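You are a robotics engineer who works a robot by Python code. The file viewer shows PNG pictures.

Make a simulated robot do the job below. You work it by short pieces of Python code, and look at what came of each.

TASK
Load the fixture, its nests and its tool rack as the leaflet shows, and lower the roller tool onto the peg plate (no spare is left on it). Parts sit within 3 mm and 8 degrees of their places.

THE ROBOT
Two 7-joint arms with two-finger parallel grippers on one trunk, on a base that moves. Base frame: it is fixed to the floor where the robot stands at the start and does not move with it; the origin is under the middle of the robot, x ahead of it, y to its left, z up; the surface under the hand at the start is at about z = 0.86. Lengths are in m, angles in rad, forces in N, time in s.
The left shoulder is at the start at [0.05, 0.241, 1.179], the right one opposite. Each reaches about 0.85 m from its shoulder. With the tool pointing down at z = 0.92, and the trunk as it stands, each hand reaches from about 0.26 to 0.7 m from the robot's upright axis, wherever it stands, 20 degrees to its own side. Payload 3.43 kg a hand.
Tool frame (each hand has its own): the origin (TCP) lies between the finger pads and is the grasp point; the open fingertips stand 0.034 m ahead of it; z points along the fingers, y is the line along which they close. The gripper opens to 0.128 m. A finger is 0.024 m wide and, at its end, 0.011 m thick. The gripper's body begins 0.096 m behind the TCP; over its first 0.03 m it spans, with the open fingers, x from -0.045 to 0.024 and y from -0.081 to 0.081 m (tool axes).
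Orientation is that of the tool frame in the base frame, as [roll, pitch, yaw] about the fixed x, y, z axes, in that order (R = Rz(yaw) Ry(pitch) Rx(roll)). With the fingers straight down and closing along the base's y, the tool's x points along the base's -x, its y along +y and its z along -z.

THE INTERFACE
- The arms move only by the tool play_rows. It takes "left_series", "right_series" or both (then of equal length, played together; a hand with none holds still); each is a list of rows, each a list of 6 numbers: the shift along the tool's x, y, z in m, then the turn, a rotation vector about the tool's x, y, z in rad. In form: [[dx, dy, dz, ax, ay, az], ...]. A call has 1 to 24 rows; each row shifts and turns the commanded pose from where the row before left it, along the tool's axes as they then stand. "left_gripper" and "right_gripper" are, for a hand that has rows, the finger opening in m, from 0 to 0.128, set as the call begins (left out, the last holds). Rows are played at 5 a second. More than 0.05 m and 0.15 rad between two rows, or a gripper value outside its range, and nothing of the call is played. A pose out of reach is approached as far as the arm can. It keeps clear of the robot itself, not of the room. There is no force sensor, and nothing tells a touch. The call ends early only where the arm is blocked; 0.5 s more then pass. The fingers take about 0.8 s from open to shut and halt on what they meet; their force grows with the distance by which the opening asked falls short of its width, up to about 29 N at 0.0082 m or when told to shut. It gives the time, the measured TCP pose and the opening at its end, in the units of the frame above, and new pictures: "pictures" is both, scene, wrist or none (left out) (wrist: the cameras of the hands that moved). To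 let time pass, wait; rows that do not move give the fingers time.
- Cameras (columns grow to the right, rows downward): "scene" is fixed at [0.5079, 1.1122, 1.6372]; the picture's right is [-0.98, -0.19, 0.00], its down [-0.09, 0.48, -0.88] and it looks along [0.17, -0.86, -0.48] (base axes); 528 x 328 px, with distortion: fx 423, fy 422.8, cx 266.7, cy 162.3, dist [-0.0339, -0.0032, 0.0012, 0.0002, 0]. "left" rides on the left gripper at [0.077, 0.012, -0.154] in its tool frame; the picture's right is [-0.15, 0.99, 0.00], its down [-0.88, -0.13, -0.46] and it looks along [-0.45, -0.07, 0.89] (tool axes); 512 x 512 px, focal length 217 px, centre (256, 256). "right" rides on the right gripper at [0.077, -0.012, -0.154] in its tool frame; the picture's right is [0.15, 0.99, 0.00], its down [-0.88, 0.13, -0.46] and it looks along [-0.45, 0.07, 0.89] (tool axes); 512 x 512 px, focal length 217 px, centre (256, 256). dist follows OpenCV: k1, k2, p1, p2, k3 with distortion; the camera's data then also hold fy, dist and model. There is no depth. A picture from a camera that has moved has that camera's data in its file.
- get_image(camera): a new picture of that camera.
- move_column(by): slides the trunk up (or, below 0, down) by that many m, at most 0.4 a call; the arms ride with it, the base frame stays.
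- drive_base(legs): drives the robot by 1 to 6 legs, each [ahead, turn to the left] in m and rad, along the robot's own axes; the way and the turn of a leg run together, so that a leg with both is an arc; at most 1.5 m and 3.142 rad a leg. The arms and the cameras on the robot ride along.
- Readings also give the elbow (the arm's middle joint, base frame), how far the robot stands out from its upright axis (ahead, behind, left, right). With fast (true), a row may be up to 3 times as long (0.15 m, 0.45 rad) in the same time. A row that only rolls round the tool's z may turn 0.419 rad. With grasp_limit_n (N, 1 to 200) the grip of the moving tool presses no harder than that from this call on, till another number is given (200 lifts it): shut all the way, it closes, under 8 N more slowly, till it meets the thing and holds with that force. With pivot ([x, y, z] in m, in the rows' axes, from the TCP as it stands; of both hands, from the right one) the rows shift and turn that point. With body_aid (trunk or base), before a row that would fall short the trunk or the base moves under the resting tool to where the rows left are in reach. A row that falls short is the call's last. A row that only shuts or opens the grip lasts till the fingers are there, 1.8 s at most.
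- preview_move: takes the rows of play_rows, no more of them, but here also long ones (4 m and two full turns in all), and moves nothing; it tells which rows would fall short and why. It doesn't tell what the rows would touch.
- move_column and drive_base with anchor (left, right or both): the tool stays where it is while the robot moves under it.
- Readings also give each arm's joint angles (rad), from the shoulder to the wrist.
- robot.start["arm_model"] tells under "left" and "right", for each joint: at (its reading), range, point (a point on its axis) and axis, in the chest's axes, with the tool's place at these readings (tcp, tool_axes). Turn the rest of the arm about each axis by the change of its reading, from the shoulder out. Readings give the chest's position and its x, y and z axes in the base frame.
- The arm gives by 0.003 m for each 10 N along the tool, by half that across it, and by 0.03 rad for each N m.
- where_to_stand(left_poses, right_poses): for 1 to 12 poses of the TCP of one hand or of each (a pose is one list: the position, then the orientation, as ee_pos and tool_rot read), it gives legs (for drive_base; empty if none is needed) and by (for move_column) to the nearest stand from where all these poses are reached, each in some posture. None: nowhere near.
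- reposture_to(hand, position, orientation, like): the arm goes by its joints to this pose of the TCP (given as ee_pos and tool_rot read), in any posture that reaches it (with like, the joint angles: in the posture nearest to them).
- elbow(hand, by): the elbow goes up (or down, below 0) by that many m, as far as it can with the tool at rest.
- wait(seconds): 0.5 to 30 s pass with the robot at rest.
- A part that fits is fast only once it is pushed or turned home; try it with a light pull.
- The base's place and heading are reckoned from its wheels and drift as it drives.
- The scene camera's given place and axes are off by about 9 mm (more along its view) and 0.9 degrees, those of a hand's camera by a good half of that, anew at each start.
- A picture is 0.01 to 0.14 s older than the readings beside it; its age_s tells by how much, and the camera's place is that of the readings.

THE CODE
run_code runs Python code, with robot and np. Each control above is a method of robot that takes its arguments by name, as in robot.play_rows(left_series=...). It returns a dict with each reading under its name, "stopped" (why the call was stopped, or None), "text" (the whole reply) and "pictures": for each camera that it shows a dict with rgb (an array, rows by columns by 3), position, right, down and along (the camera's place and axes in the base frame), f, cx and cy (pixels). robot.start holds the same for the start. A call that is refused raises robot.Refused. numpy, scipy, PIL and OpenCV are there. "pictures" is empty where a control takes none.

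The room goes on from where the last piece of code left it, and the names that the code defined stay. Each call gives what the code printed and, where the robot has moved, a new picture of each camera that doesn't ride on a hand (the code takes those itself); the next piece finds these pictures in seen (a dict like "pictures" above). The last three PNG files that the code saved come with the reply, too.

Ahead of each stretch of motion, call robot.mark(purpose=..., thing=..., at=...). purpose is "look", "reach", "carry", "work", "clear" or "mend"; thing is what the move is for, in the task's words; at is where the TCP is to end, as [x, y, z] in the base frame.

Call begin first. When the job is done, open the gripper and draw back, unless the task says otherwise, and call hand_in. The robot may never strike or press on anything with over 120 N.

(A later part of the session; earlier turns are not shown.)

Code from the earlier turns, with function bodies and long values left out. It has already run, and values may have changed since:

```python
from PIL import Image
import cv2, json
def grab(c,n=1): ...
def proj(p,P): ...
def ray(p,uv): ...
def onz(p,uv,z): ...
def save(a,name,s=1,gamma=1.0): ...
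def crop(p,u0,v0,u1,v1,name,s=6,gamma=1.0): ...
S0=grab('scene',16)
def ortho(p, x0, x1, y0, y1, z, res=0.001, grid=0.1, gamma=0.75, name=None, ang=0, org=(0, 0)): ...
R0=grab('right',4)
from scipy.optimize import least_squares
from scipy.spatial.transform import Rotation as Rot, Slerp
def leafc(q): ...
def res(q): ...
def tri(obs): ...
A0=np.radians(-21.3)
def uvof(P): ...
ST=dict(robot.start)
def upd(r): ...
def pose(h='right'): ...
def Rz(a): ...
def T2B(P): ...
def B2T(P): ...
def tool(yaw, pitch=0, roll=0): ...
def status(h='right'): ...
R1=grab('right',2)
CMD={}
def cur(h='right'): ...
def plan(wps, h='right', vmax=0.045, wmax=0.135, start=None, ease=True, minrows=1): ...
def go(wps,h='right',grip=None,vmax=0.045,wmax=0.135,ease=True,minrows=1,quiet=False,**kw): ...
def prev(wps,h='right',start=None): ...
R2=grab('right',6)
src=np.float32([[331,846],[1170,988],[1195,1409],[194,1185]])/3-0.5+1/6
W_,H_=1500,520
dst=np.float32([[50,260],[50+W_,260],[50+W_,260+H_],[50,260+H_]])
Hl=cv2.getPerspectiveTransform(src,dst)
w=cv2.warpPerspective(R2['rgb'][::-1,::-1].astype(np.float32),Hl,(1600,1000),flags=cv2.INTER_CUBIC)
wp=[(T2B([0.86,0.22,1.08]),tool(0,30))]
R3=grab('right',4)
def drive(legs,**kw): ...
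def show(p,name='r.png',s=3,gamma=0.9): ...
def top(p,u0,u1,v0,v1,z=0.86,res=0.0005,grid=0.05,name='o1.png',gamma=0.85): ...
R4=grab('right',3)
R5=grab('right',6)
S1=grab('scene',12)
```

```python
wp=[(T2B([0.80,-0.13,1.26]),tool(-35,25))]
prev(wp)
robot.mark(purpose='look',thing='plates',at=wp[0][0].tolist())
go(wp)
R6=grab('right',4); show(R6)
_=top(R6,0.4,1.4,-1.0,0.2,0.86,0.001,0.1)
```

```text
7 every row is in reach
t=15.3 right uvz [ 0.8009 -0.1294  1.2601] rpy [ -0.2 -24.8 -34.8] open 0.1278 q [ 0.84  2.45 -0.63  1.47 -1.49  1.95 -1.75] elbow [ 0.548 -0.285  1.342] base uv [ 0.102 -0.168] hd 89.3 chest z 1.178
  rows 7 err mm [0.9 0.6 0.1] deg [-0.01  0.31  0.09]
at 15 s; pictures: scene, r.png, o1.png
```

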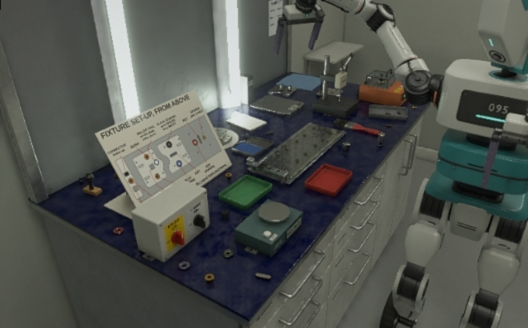

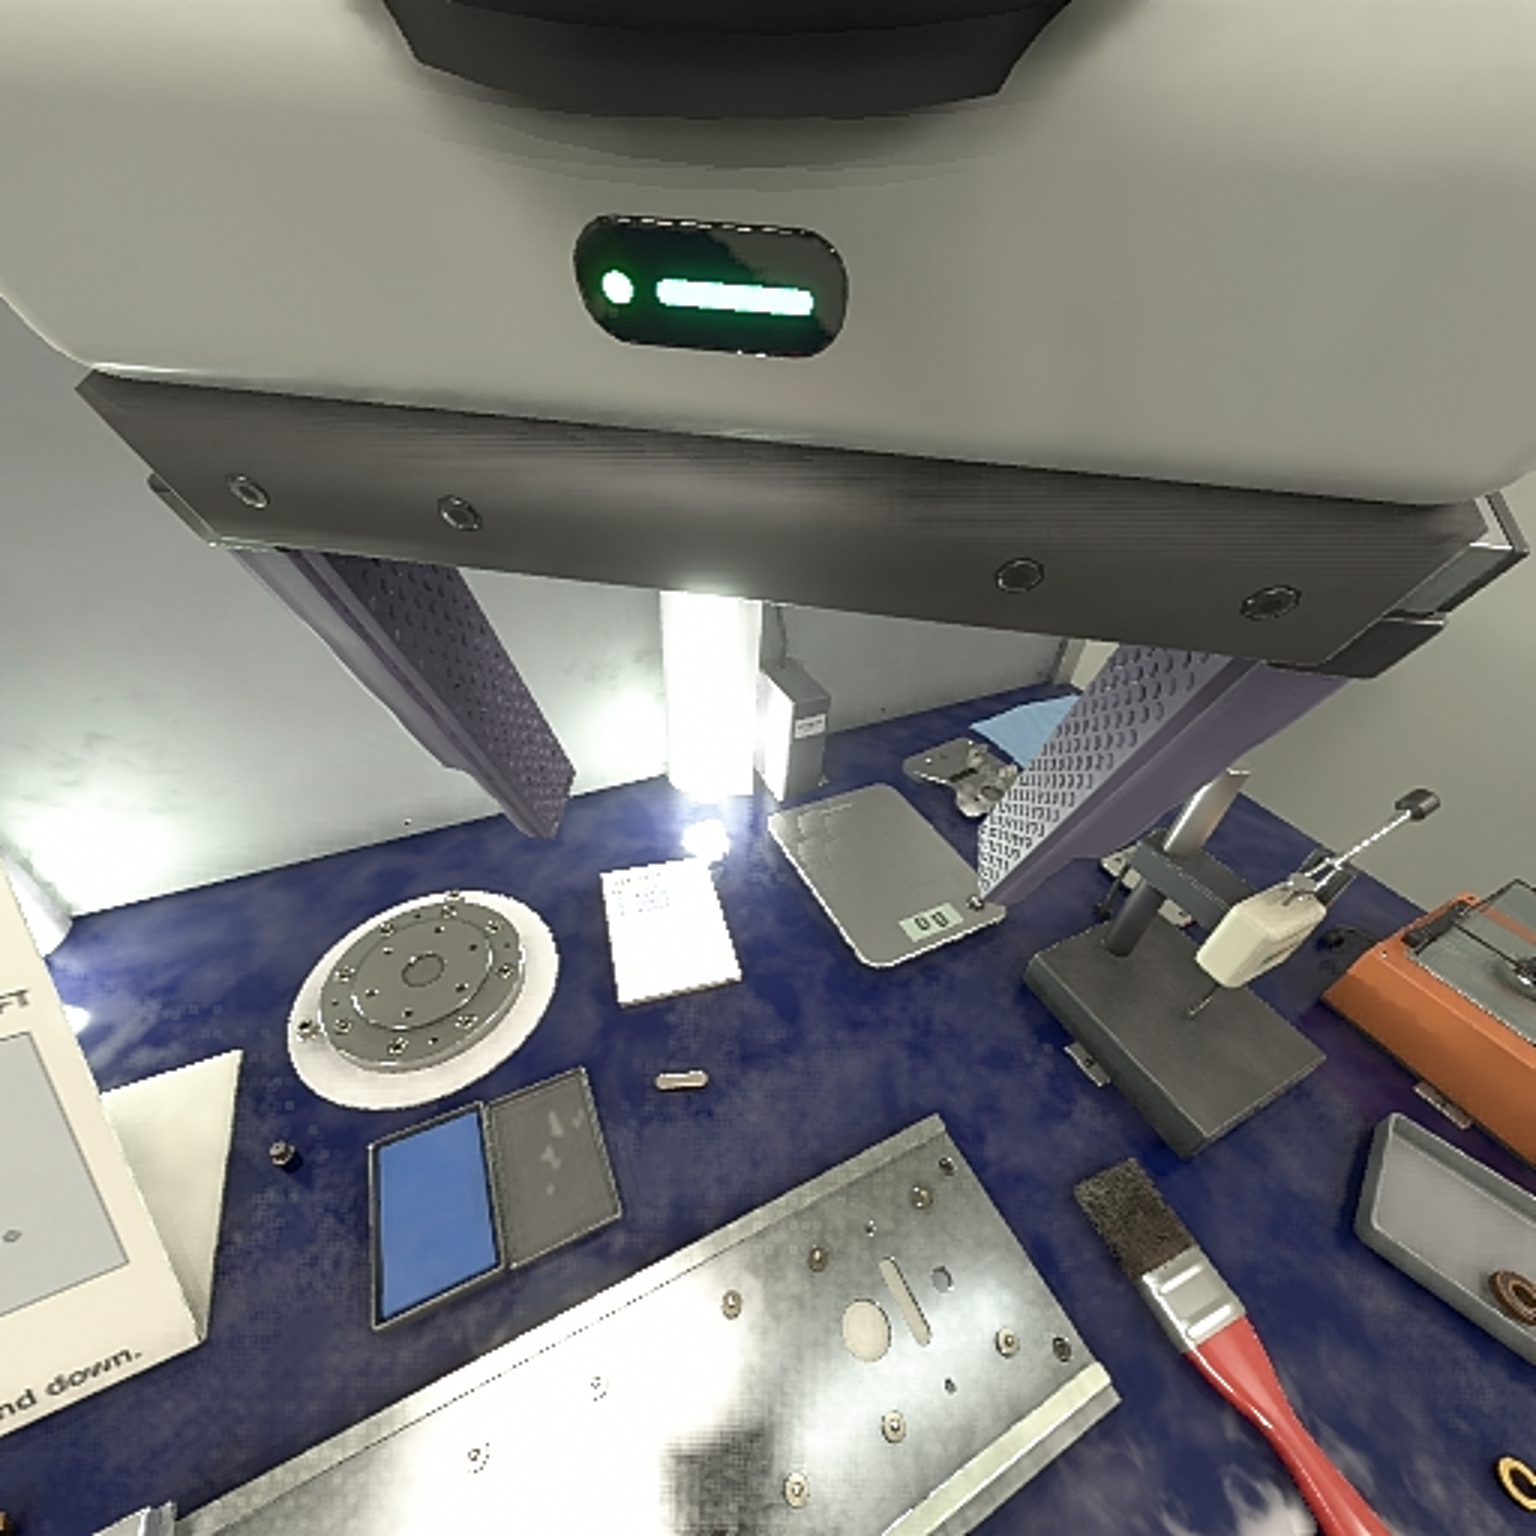

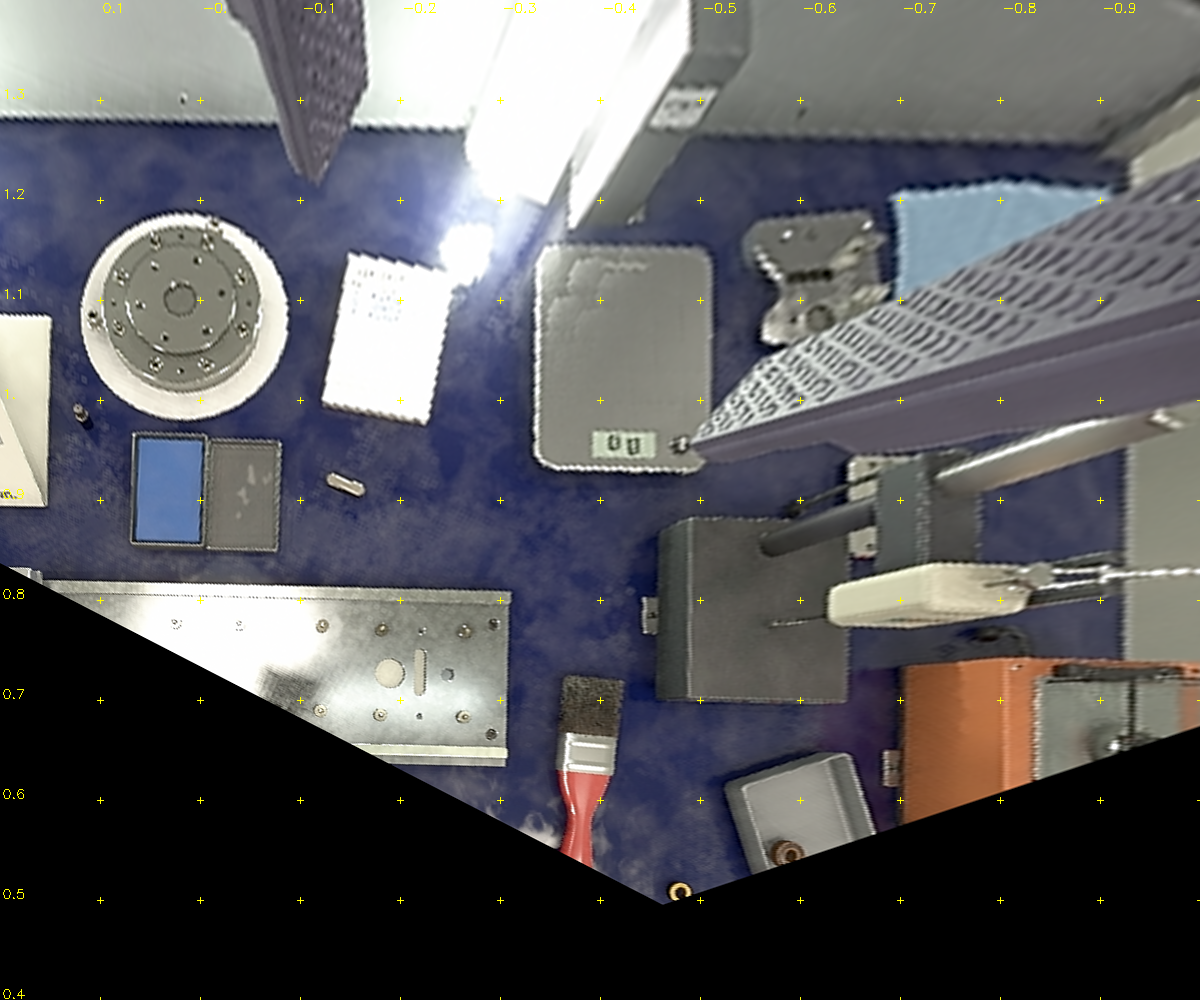

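```python
robot.mark(purpose='reach',thing='peg plate',at=T2B([0.89,-0.68,0.92]).tolist())
drive([[-0.68,0]])
R7=grab('right',4); show(R7)
_=top(R7,0.4,1.3,-1.1,-0.3,0.86,0.0007,0.1)
```

```text
t=19.2 right uvz [ 0.7934 -0.8105  1.2592] rpy [ -0.1 -24.8 -34.4] open 0.1278 q [ 0.84  2.45 -0.63  1.47 -1.49  1.95 -1.76] elbow [ 0.545 -0.968  1.342] base uv [ 0.1   -0.855] hd 89.9 chest z 1.1768
at 19 s; pictures: scene, r.png, o1.png
```

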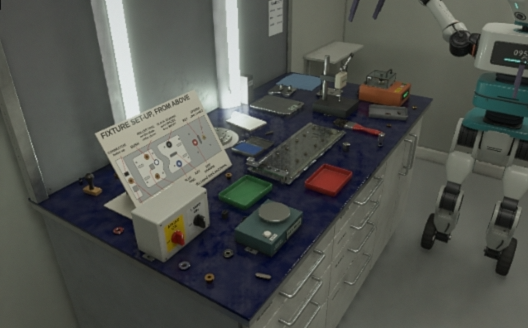

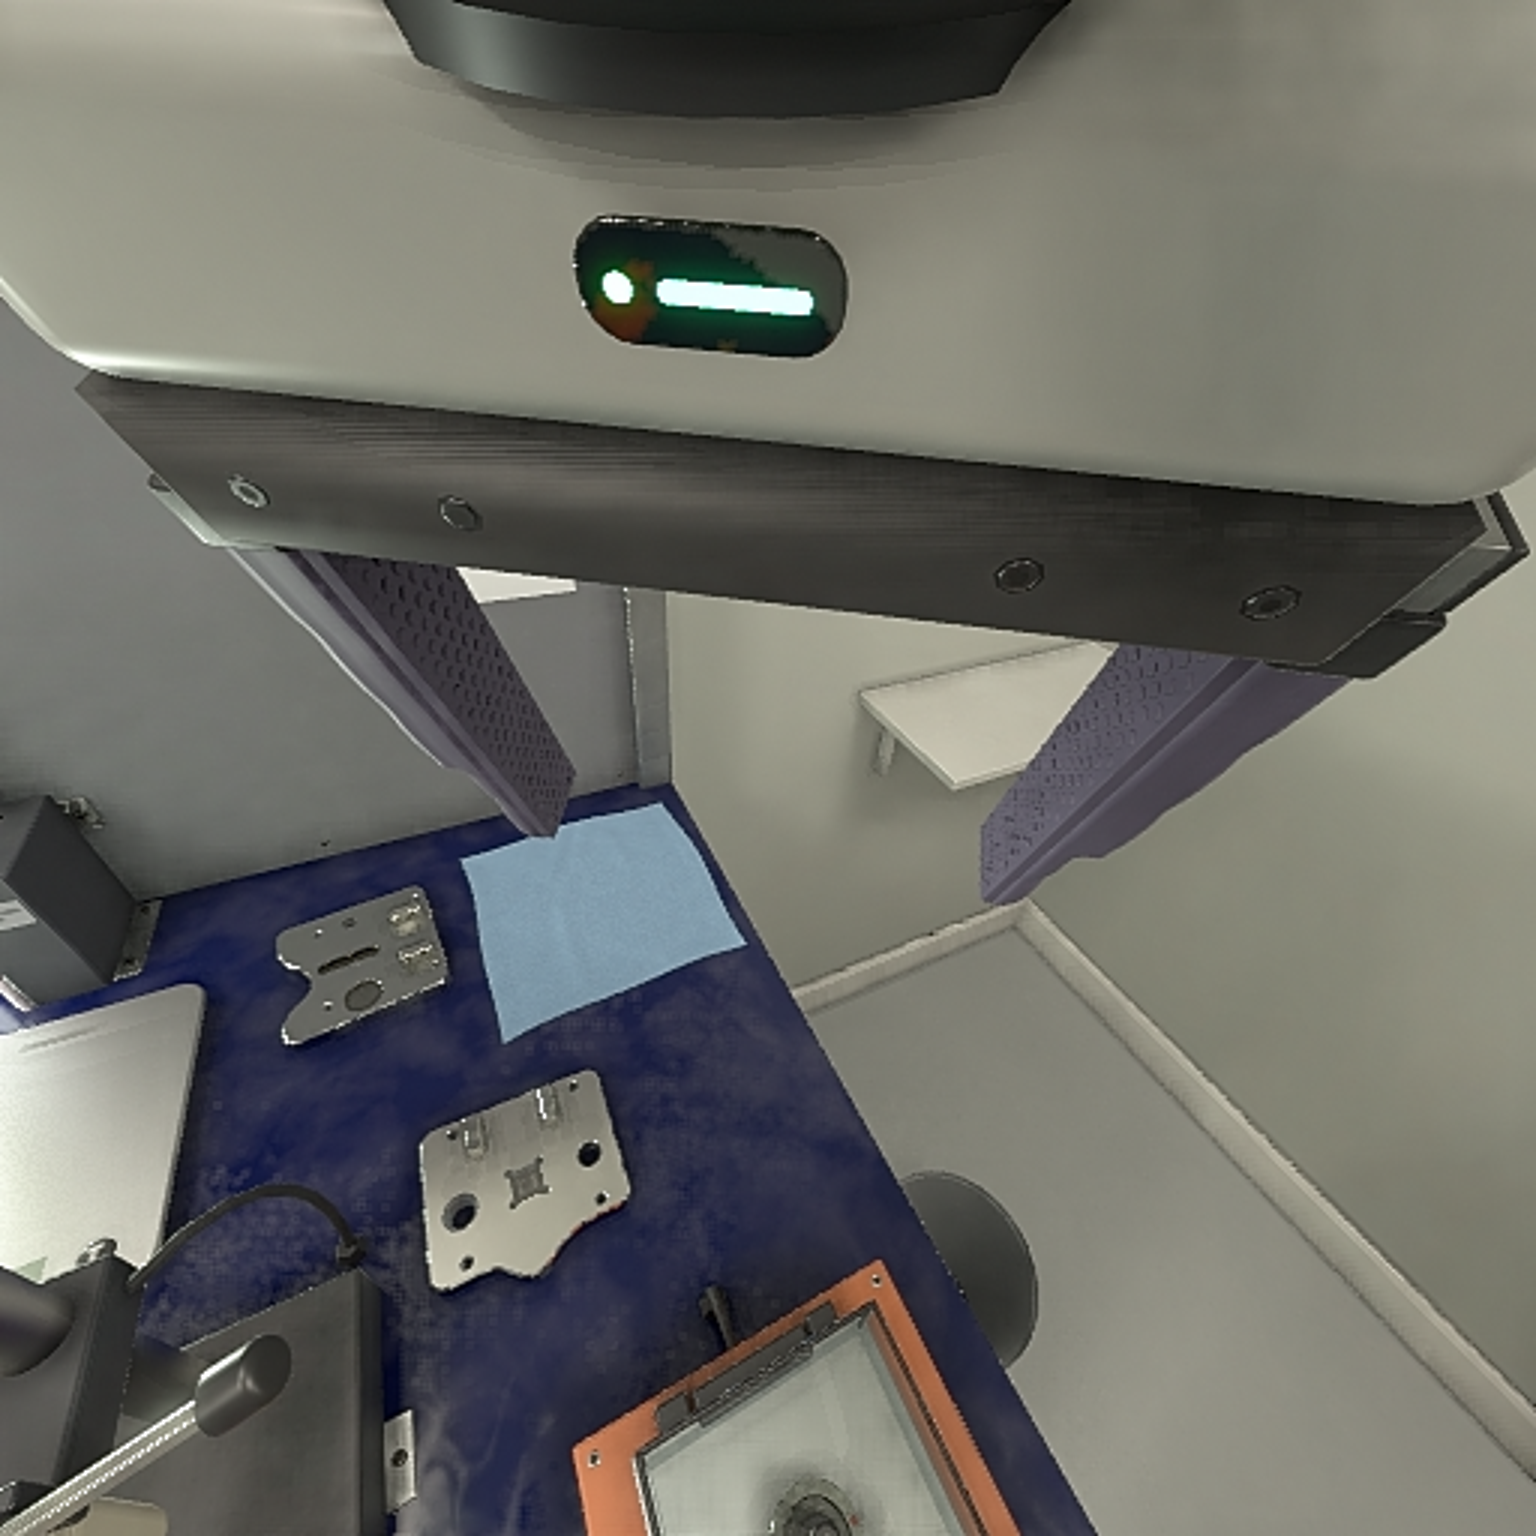

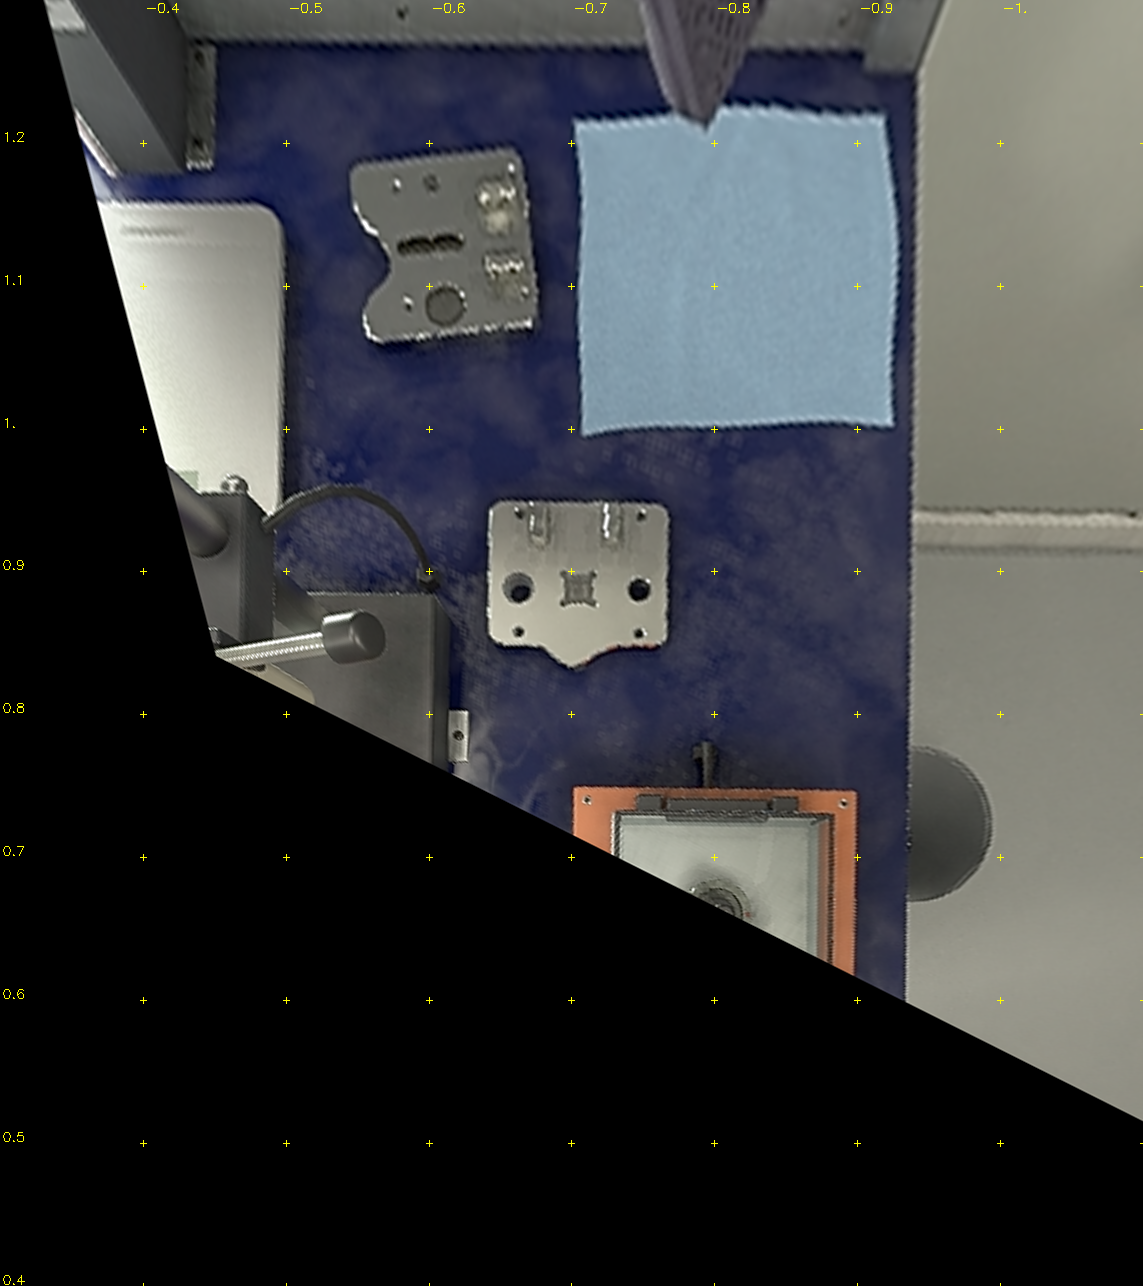

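```python
PICS=[]  # (picture, stand)
for p,s in [(R0,0),(R1,1),(R2,1),(R3,1),(R4,1),(R5,2),(R6,2),(R7,3)]: PICS.append((p,s))
STAND=3
# gripper mask for the open hand
stack=np.stack([p['rgb'] for p,s in PICS])
M_open=np.full((512,512),255,np.uint8)
cv2.fillPoly(M_open,[np.int32([[0,512],[0,300],[28,298],[55,283],[72,280],[135,224],[175,207],[189,209],[189,240],[145,294],[355,316],[317,255],[323,229],[340,229],[370,252],[445,325],[512,380],[512,512]])],0)
sift=cv2.SIFT_create(4000,contrastThreshold=0.015)
def feats(p,mask=None,z=0.865):
    g=cv2.cvtColor(np.clip(p['rgb'],0,255).astype(np.uint8),cv2.COLOR_RGB2GRAY)
    return g
crop(R7,270,70,400,170,'sc1.png',10,0.9)
crop(R7,350,150,440,230,'sc2.png',12,0.9)
a=R7['rgb'].copy(); a[M_open==0]*=0.5; save(a,'m.png',2)
print('gauge lever knob',B2T(tri([(R6,(511.5-1418/3,511.5-803/3)),(R7,(511.5-245/3,511.5-1378/3))])[0]))
print('wall foot', B2T(onz(R7,np.array([[511.5-1015/3,511.5-925/3],[511.5-1530/3,511.5-1500/3],[511.5-815/3,511.5-1012/3]]),0)).round(2))
print('small table', B2T(onz(R7,np.array([[511.5-862/3,511.5-692/3],[511.5-952/3,511.5-783/3]]),0.75)).round(2))
```

```text
gauge lever knob [ 0.77020919 -0.63882334  1.09481029]
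wall foot [[ 1.32 -1.91  0.  ]
 [ 0.2  -1.86  0.  ]
 [ 1.32 -1.29  0.  ]]
small table [[ 1.48 -1.39  0.75]
 [ 1.21 -1.38  0.75]]
at 19 s; pictures: sc1.png, sc2.png, m.png
```

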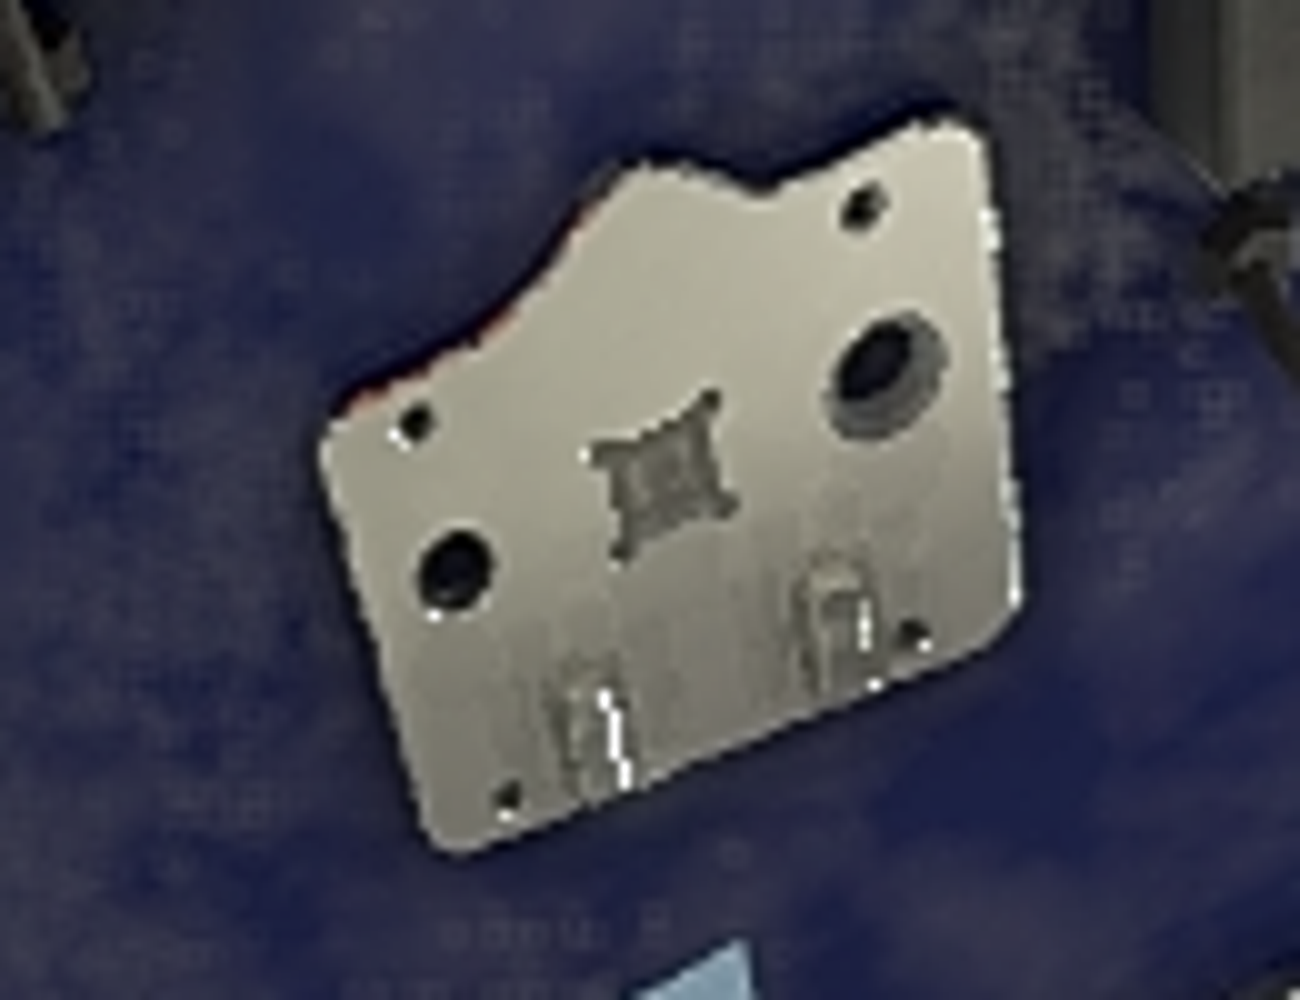

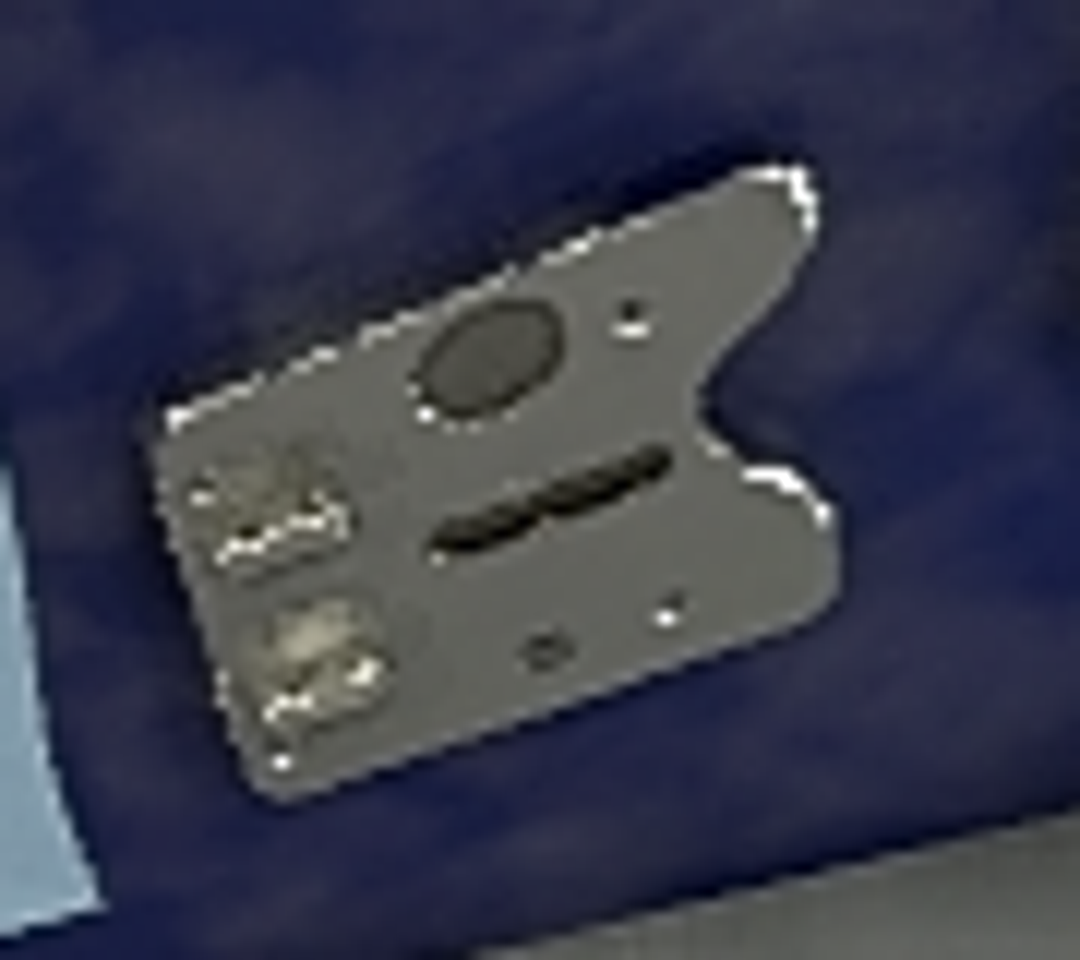

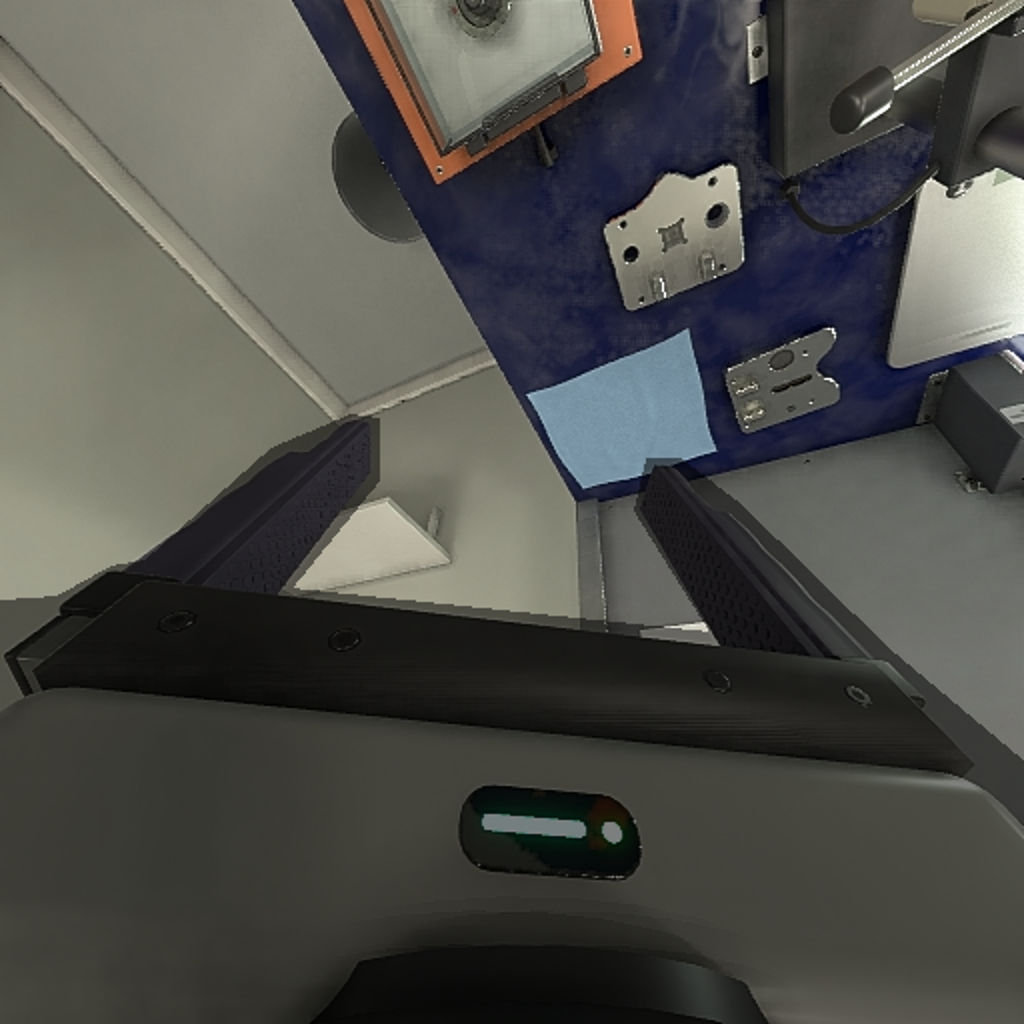

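```python
CAL=np.zeros(6)
def cal(p,c=None,so=None):
    c=CAL if c is None else c
    if p.get('caled'): return p
    Rc=np.stack([p['right'],p['down'],p['along']],1); U,_,Vt=np.linalg.svd(Rc); Rc=U@Vt
    pos=p['position']+Rc@c[:3]; Rc=Rc@Rot.from_rotvec(c[3:6]).as_matrix()
    q=dict(p); q.update(position=pos,right=Rc[:,0],down=Rc[:,1],along=Rc[:,2],caled=True); return q
def gray(p): return cv2.cvtColor(np.clip(p['rgb'],0,255).astype(np.float32),cv2.COLOR_RGB2GRAY)
def onplane(p,uv,P0,n):
    d=ray(p,uv); t=((P0-p['position'])@n)/(d@n); return p['position']+d*t[...,None]
def match(pa,pb,P0,n,inside,ma=M_open,mb=M_open,win=7,srch=9,thr=0.88,N=300):
    a,b=cal(pa),cal(pb)
    U,V=np.meshgrid(np.arange(512.),np.arange(512.)); X=onplane(a,np.stack([U,V],-1),P0,n)
    uv=proj(b,X).astype(np.float32)
    ga=cv2.GaussianBlur(gray(a),(0,0),0.7); gb=cv2.remap(cv2.GaussianBlur(gray(b),(0,0),0.7),uv[...,0],uv[...,1],cv2.INTER_CUBIC)
    m=(cv2.remap(mb,uv[...,0],uv[...,1],cv2.INTER_NEAREST)>0)&(ma>0)&inside(X)&(((X-b['position'])@b['along'])>0)&(((X-a['position'])@a['along'])>0)
    m=cv2.erode(m.astype(np.uint8),np.ones((2*win+3,2*win+3),np.uint8),borderValue=0)
    c=cv2.goodFeaturesToTrack(ga,N,0.005,7,mask=m,blockSize=7)
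    out=[]
    if c is None: return np.zeros((0,4))
    for x,y in c[:,0].astype(int):
        r=win+srch
        if min(x,y)<r or max(x,y)>511-r: continue
        s=cv2.matchTemplate(gb[y-r:y+r+1,x-r:x+r+1],ga[y-win:y+win+1,x-win:x+win+1],cv2.TM_CCOEFF_NORMED)
        j,i=np.unravel_index(s.argmax(),s.shape)
        if s[j,i]<thr or i in(0,2*srch) or j in (0,2*srch): continue
        w=s[j-1:j+2,i-1:i+2]; g=np.array([w[1,2]-w[1,0],w[2,1]-w[0,1]])/2
        Hh=np.array([[w[1,2]+w[1,0]-2*w[1,1],(w[2,2]+w[0,0]-w[0,2]-w[2,0])/4],[0,w[2,1]+w[0,1]-2*w[1,1]]]);Hh[1,0]=Hh[0,1]
        if np.linalg.eigvalsh(Hh).max()>-0.015: continue
        d=-np.linalg.solve(Hh,g)
        if abs(d).max()>1: continue
        q=np.array([x+i-srch+d[0],y+j-srch+d[1]])
        out.append(np.r_[x,y,proj(b,onplane(a,q,P0,n))])
    return np.array(out).reshape(-1,4)
# leaflet plane from triangulated diagram corners
f3=lambda x,y:(511.5-(x/3-1/3),511.5-(y/3-1/3))
f3=lambda x,y:(511-((x+0.5)/3-0.5),511-((y+0.5)/3-0.5))
cs=[tri([(R2,f3(*a)),(R3,f3(*b))]) for a,b in [((331,846),(149,592)),((1170,988),(907,695)),((1195,1409),(865,986)),((194,1185),(133,861))]]
for X,e in cs: print(B2T(X).round(4),e)
C=np.array([c[0] for c in cs]); LP0=C.mean(0); Ln=np.linalg.svd(C-LP0)[2][2]; Ln*=np.sign(Ln[2]); print(B2T(Ln))
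inleaf=lambda X:(abs(X[...,2]-0.995)<0.125)&(abs(B2T(X)[...,1]-0.37)<0.2)
PAIRS=[]
for a,b in [(R3,R2),(R4,R2),(R4,R3)]:
    m=match(a,b,LP0,Ln,inleaf); print(len(m)); PAIRS.append((a,b,m,'leaf'))
intab=lambda X:(abs(B2T(X)[...,0]-0.86)<0.4)&(abs(B2T(X)[...,1]+0.12)<0.8)
for a,b in [(R4,R3),(R6,R5)]:
    m=match(a,b,np.array([0,0,0.868]),np.array([0,0,1.]),intab,thr=0.85); print(len(m)); PAIRS.append((a,b,m,'free'))
def tri2(a,b,m):
    da,db=ray(a,m[:,:2]),ray(b,m[:,2:]); w=b['position']-a['position']
    ab=(da*db).sum(1); ta=(da@w-ab*(db@w))/(1-ab**2); tb=(ab*(da@w)-db@w)/(1-ab**2)
    return (a['position']+da*ta[:,None]+b['position']+db*tb[:,None])/2
def calres(x,pairs,parts=False):
    out=[]
    n=Rot.from_rotvec(np.cross(Ln,[0,1,0])*x[7]+np.cross(Ln,np.cross(Ln,[0,1,0]))*x[8]).apply(Ln)
    for a,b,m,k in pairs:
        a,b=cal(a,x[:6]),cal(b,x[:6])
        if k=='leaf': r=(proj(b,onplane(a,m[:,:2],LP0+Ln*x[6],n))-m[:,2:]).ravel()*0.7
        else:
            X=tri2(a,b,m); r=np.r_[(proj(a,X)-m[:,:2]).ravel(),(proj(b,X)-m[:,2:]).ravel()]
        out.append(r)
    if parts: return out
    return np.concatenate(out+[x[:3]/0.005*1.0,x[3:6]/0.009*1.0])
s=least_squares(calres,np.zeros(9),args=(PAIRS,),loss='soft_l1',f_scale=0.3,x_scale=0.01)
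print((s.x[:3]*1000).round(2),np.degrees(s.x[3:6]).round(2),s.x[6:])
print([np.median(abs(r)).round(2) for r in calres(np.zeros(9),PAIRS,True)],[np.median(abs(r)).round(2) for r in calres(s.x,PAIRS,True)])
for pt in (0,10,15):
    prev([(T2B([0.92,-0.70,1.02]),tool(0,pt)),(T2B([0.93,-0.70,0.905]),tool(0,pt))])
```

```text
[1.0025 0.5545 1.0408] [array([ 0. , -0.1]), array([0.1, 0.2])]
[1.0026 0.1654 1.0346] [array([0.1, 0.6]), array([ 0. , -0.5])]
[0.933  0.1658 0.9083] [array([-0. ,  0.1]), array([ 0. , -0.1])]
[0.9362 0.5579 0.9146] [array([-0.1,  0.2]), array([ 0.1, -0.1])]
[-0.88064067 -0.00405203  0.47376744]
68
17
22
61
45
[-0.74  2.53  1.15] [-0.53  0.2  -0.12] [-0.00102493  0.00213382 -0.0156643 ]
[np.float64(0.28), np.float64(0.71), np.float64(0.48), np.float64(0.21), np.float64(0.38)] [np.float64(0.15), np.float64(0.56), np.float64(0.38), np.float64(0.14), np.float64(0.05)]
11 every row is in reach
11 every row is in reach
11 every row is in reach
at 19 s; pictures: scene
```

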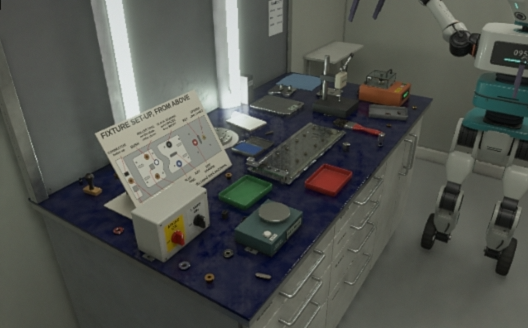

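```python
CAL=s.x[:6].copy()
def snap(n=4):
    p=grab('right',n); p['tcp']=pose(); p['open']=ST['right_opening']; p['stand']=STAND; p['base']=list(ST['robot x, y, heading']); p['q']=list(ST['right_joint angles']); PICS.append((p,STAND)); return p
robot.mark(purpose='reach',thing='peg plate',at=T2B([0.93,-0.70,0.905]).tolist())
go([(T2B([0.89,-0.74,1.14]),tool(-12,10)),(T2B([0.925,-0.705,0.995]),tool(0,4))],grip=0.09)
R8=snap(); show(R8)
_=top(cal(R8),0.8,1.2,-0.85,-0.5,0.868,0.0003,0.02)
```

```text
t=21.5 right uvz [ 0.924  -0.7051  0.9945] rpy [ 0.  -3.7  0.1] open 0.0904 q [ 0.87  1.83 -1.06  0.77 -1.37  1.52 -2.59] elbow [ 0.643 -0.845  1.225] base uv [ 0.1   -0.855] hd 89.9 chest z 1.1766
  rows 9 err mm [-1.  -0.1 -0.5] deg [0.03 0.33 0.13]
at 22 s; pictures: scene, r.png, o1.png
```

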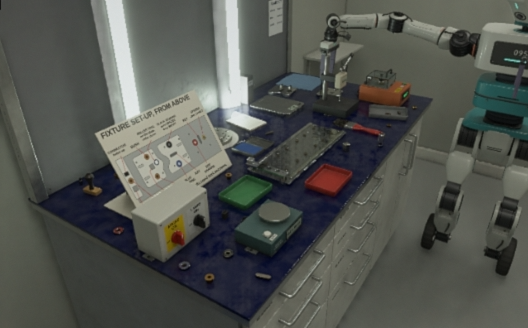

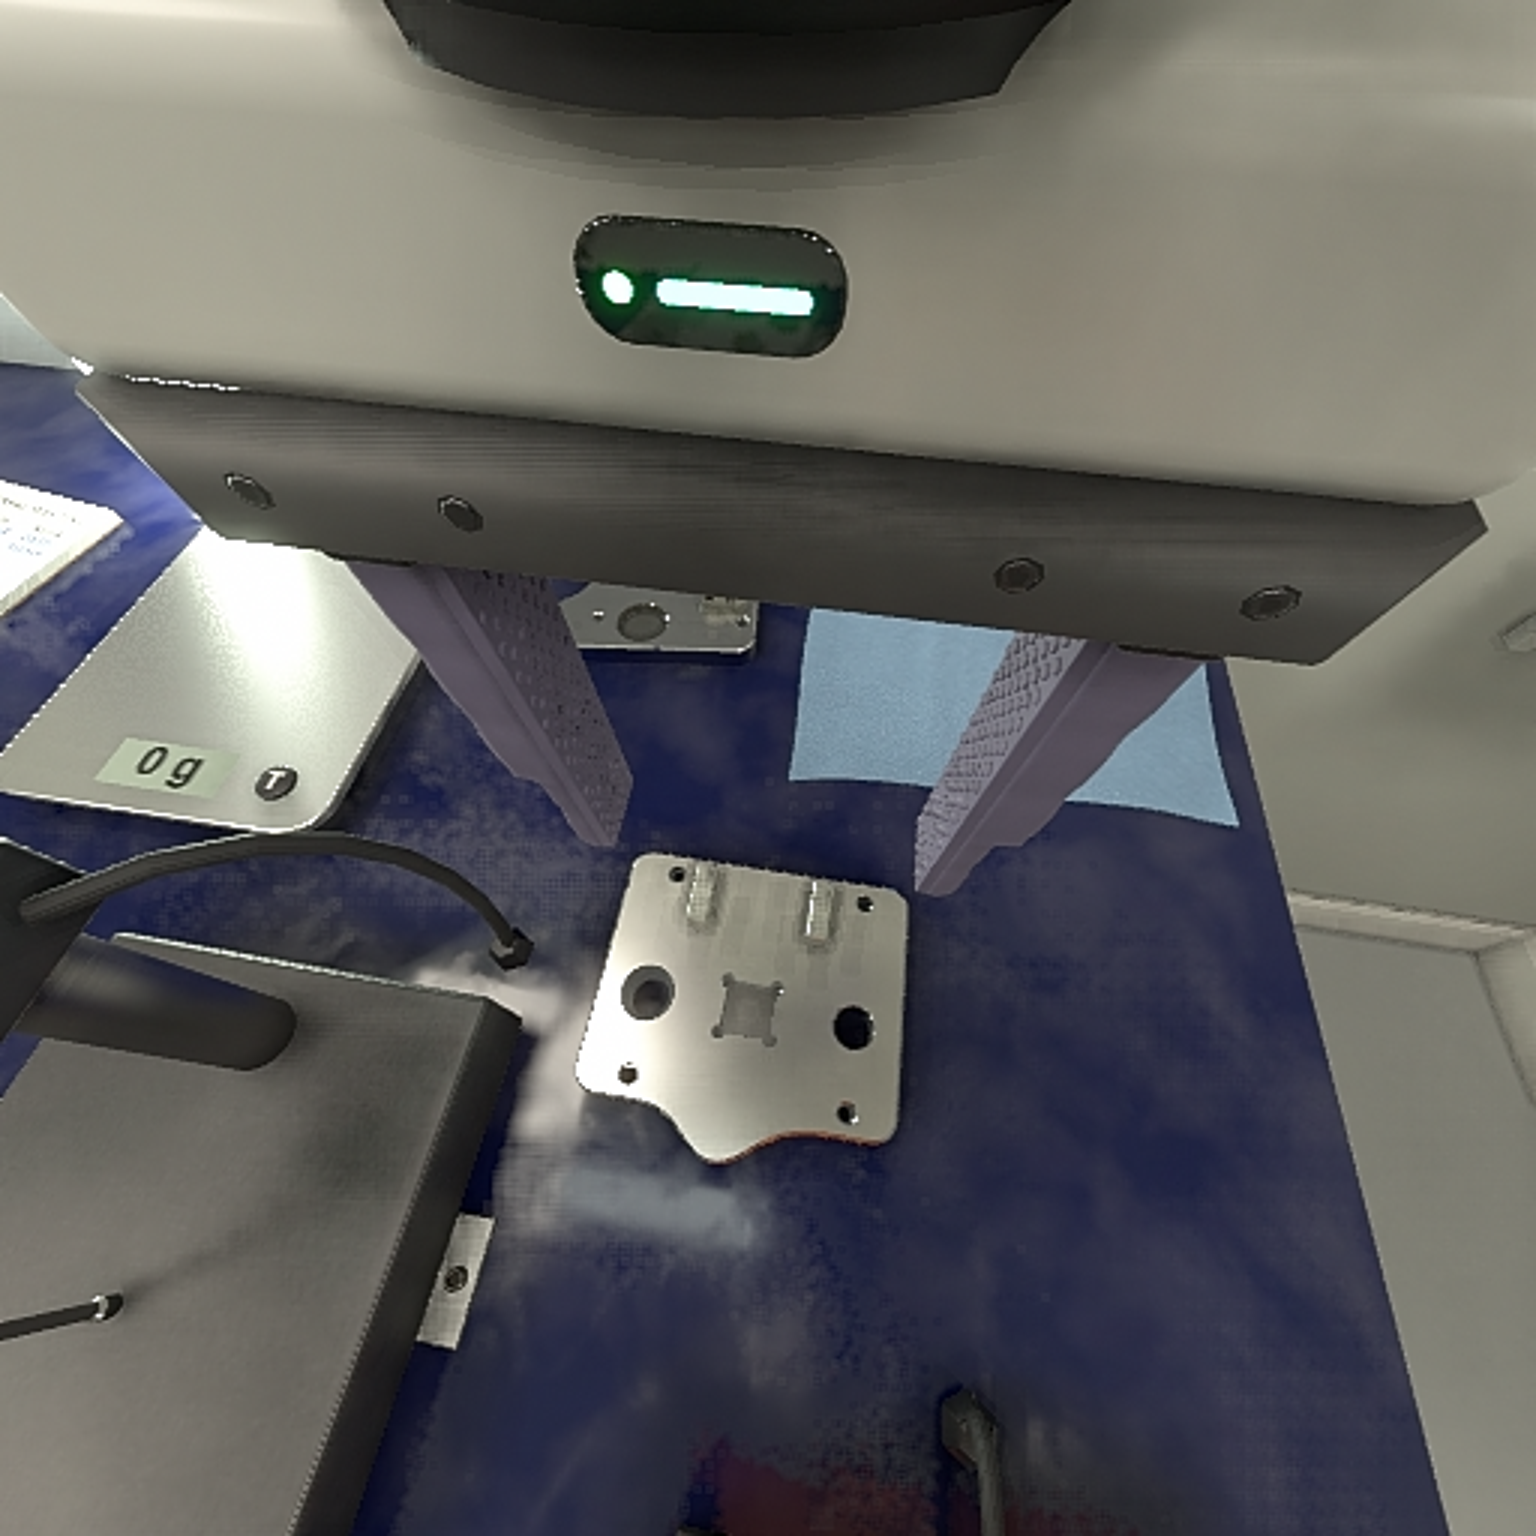

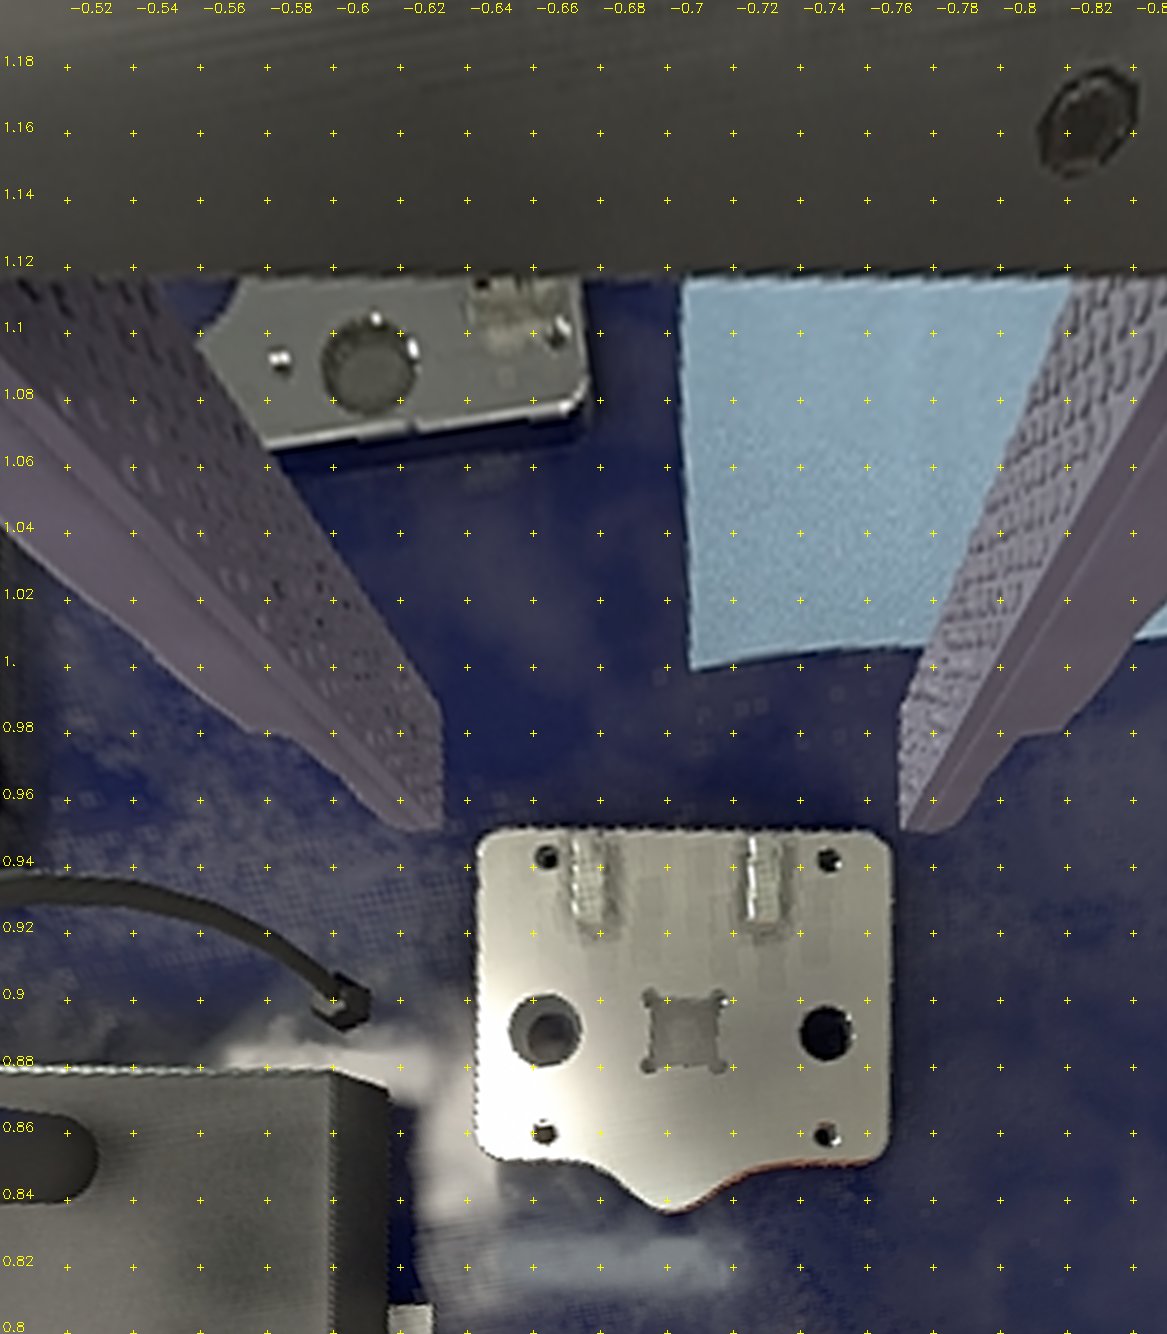

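```python
def zoom(p,c,half=30,s=12,name='z.png',gamma=0.9,marks=(),flip=True):
    # enlarged crop about pixel c with pixel-coordinate ticks; marks: list of (uv,colour)
    u0,v0=int(round(c[0]))-half,int(round(c[1]))-half; n=2*half+1
    sg=-1 if flip else 1
    g=(np.arange(n*s)+0.5)/s-0.5
    if flip: g=g[::-1]
    U,V=np.meshgrid(u0+g,v0+g)
    a=cv2.remap(np.asarray(p['rgb'],np.float32),U.astype(np.float32),V.astype(np.float32),cv2.INTER_CUBIC)
    a=(np.clip(a/255,0,1)**gamma*255).astype(np.uint8).copy()
    def to(uv):
        q=(np.asarray(uv,float)-[u0,v0]+0.5)*s-0.5
        return n*s-1-q if flip else q
    st=5 if half<=40 else 10
    for k in range(-(-u0//st)*st,u0+n,st):
        x=int(to([k,0])[0]); cv2.line(a,(x,0),(x,6),(255,255,0),1); cv2.putText(a,str(k),(x-13,19),0,0.4,(255,255,0),1)
    for k in range(-(-v0//st)*st,v0+n,st):
        y=int(to([0,k])[1]); cv2.line(a,(0,y),(6,y),(255,255,0),1); cv2.putText(a,str(k),(8,y+4),0,0.4,(255,255,0),1)
    for uv,col in marks:
        q=to(uv)
        if q.ndim==1: cv2.drawMarker(a,tuple(np.round(q).astype(int).tolist()),col,cv2.MARKER_CROSS,9,1)
        else: cv2.polylines(a,[np.round(q*16).astype(np.int32)],False,col,1,cv2.LINE_AA,4)
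    if name: Image.fromarray(a).save(name)
    return a
def fmask(op):
    m=np.full((512,512),255,np.uint8)
    cv2.fillPoly(m,[np.int32([[0,512],[0,283],[72,283],[440,323],[512,345],[512,512]])],0)
    p=cal(R8); t,R=R8['tcp']
    for sg in(-1,1):
        pts=np.array([[x,sg*(op/2+y),z] for x in(-0.016,0.016) for y,z in[(-0.003,0.038),(0.015,0.038),(-0.003,-0.08),(0.03,-0.08),(0.022,0.0)]])
        cv2.fillConvexPoly(m,cv2.convexHull(proj(p,t+pts@R.T).astype(np.int32)),0)
    return m
m=match(R8,R7,np.array([0,0,0.868]),np.array([0,0,1.]),intab,ma=fmask(0.09),thr=0.85); print(len(m))
PAIRS.append((R8,R7,m,'free'))
s=least_squares(calres,np.zeros(9),args=(PAIRS,),loss='soft_l1',f_scale=0.3,x_scale=0.01)
print((s.x[:3]*1000).round(2),np.degrees(s.x[3:6]).round(2),[np.median(abs(r)).round(2) for r in calres(s.x,PAIRS,True)])
CAL=s.x[:6].copy()
X=B2T(tri2(cal(R8),cal(R7),m)); print(X[np.argsort(X[:,2])].round(4))
def fingers(p,op=None):
    t,R=p['tcp']; op=p['open'] if op is None else op; out=[]
    for sg in(-1,1):
        pts=np.array([[0.012,sg*op/2,-0.02],[0.012,sg*op/2,0.034],[-0.012,sg*op/2,0.034],[-0.012,sg*op/2,-0.02]])
        out.append((proj(cal(p),t+pts@R.T),(0,255,0)))
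    return out
_=zoom(R8,(255,228),70,9,'z.png',0.8,fingers(R8))
```

```text
25
[1.27 2.95 0.98] [-0.12  0.3  -0.14] [np.float64(0.18), np.float64(0.61), np.float64(0.31), np.float64(0.13), np.float64(0.15), np.float64(0.13)]
[[ 1.0133 -0.7072  0.8481]
 [ 0.8034 -0.6157  0.864 ]
 [ 0.7895 -0.6195  0.8645]
 [ 0.8039 -0.6248  0.8647]
 [ 0.9404 -0.7467  0.8659]
 [ 0.8945 -0.7477  0.8667]
 [ 0.8537 -0.7609  0.8693]
 [ 0.8829 -0.6684  0.8696]
 [ 0.8973 -0.6946  0.8705]
 [ 0.9419 -0.6869  0.8706]
 [ 0.8867 -0.7384  0.8707]
 [ 0.8359 -0.6959  0.8709]
 [ 0.942  -0.7331  0.8714]
 [ 0.8571 -0.7458  0.8715]
 [ 0.8827 -0.7494  0.8716]
 [ 0.878  -0.713   0.8722]
 [ 0.8963 -0.667   0.8723]
 [ 0.8942 -0.6556  0.8726]
 [ 0.8572 -0.6629  0.8729]
 [ 0.8781 -0.6936  0.873 ]
 [ 0.9416 -0.6728  0.8733]
 [ 0.8792 -0.6584  0.874 ]
 [ 0.9431 -0.5005  0.8788]
 [ 0.9384 -0.7229  0.8797]
 [ 0.9554 -0.4763  0.8813]]
at 22 s; pictures: z.png
```

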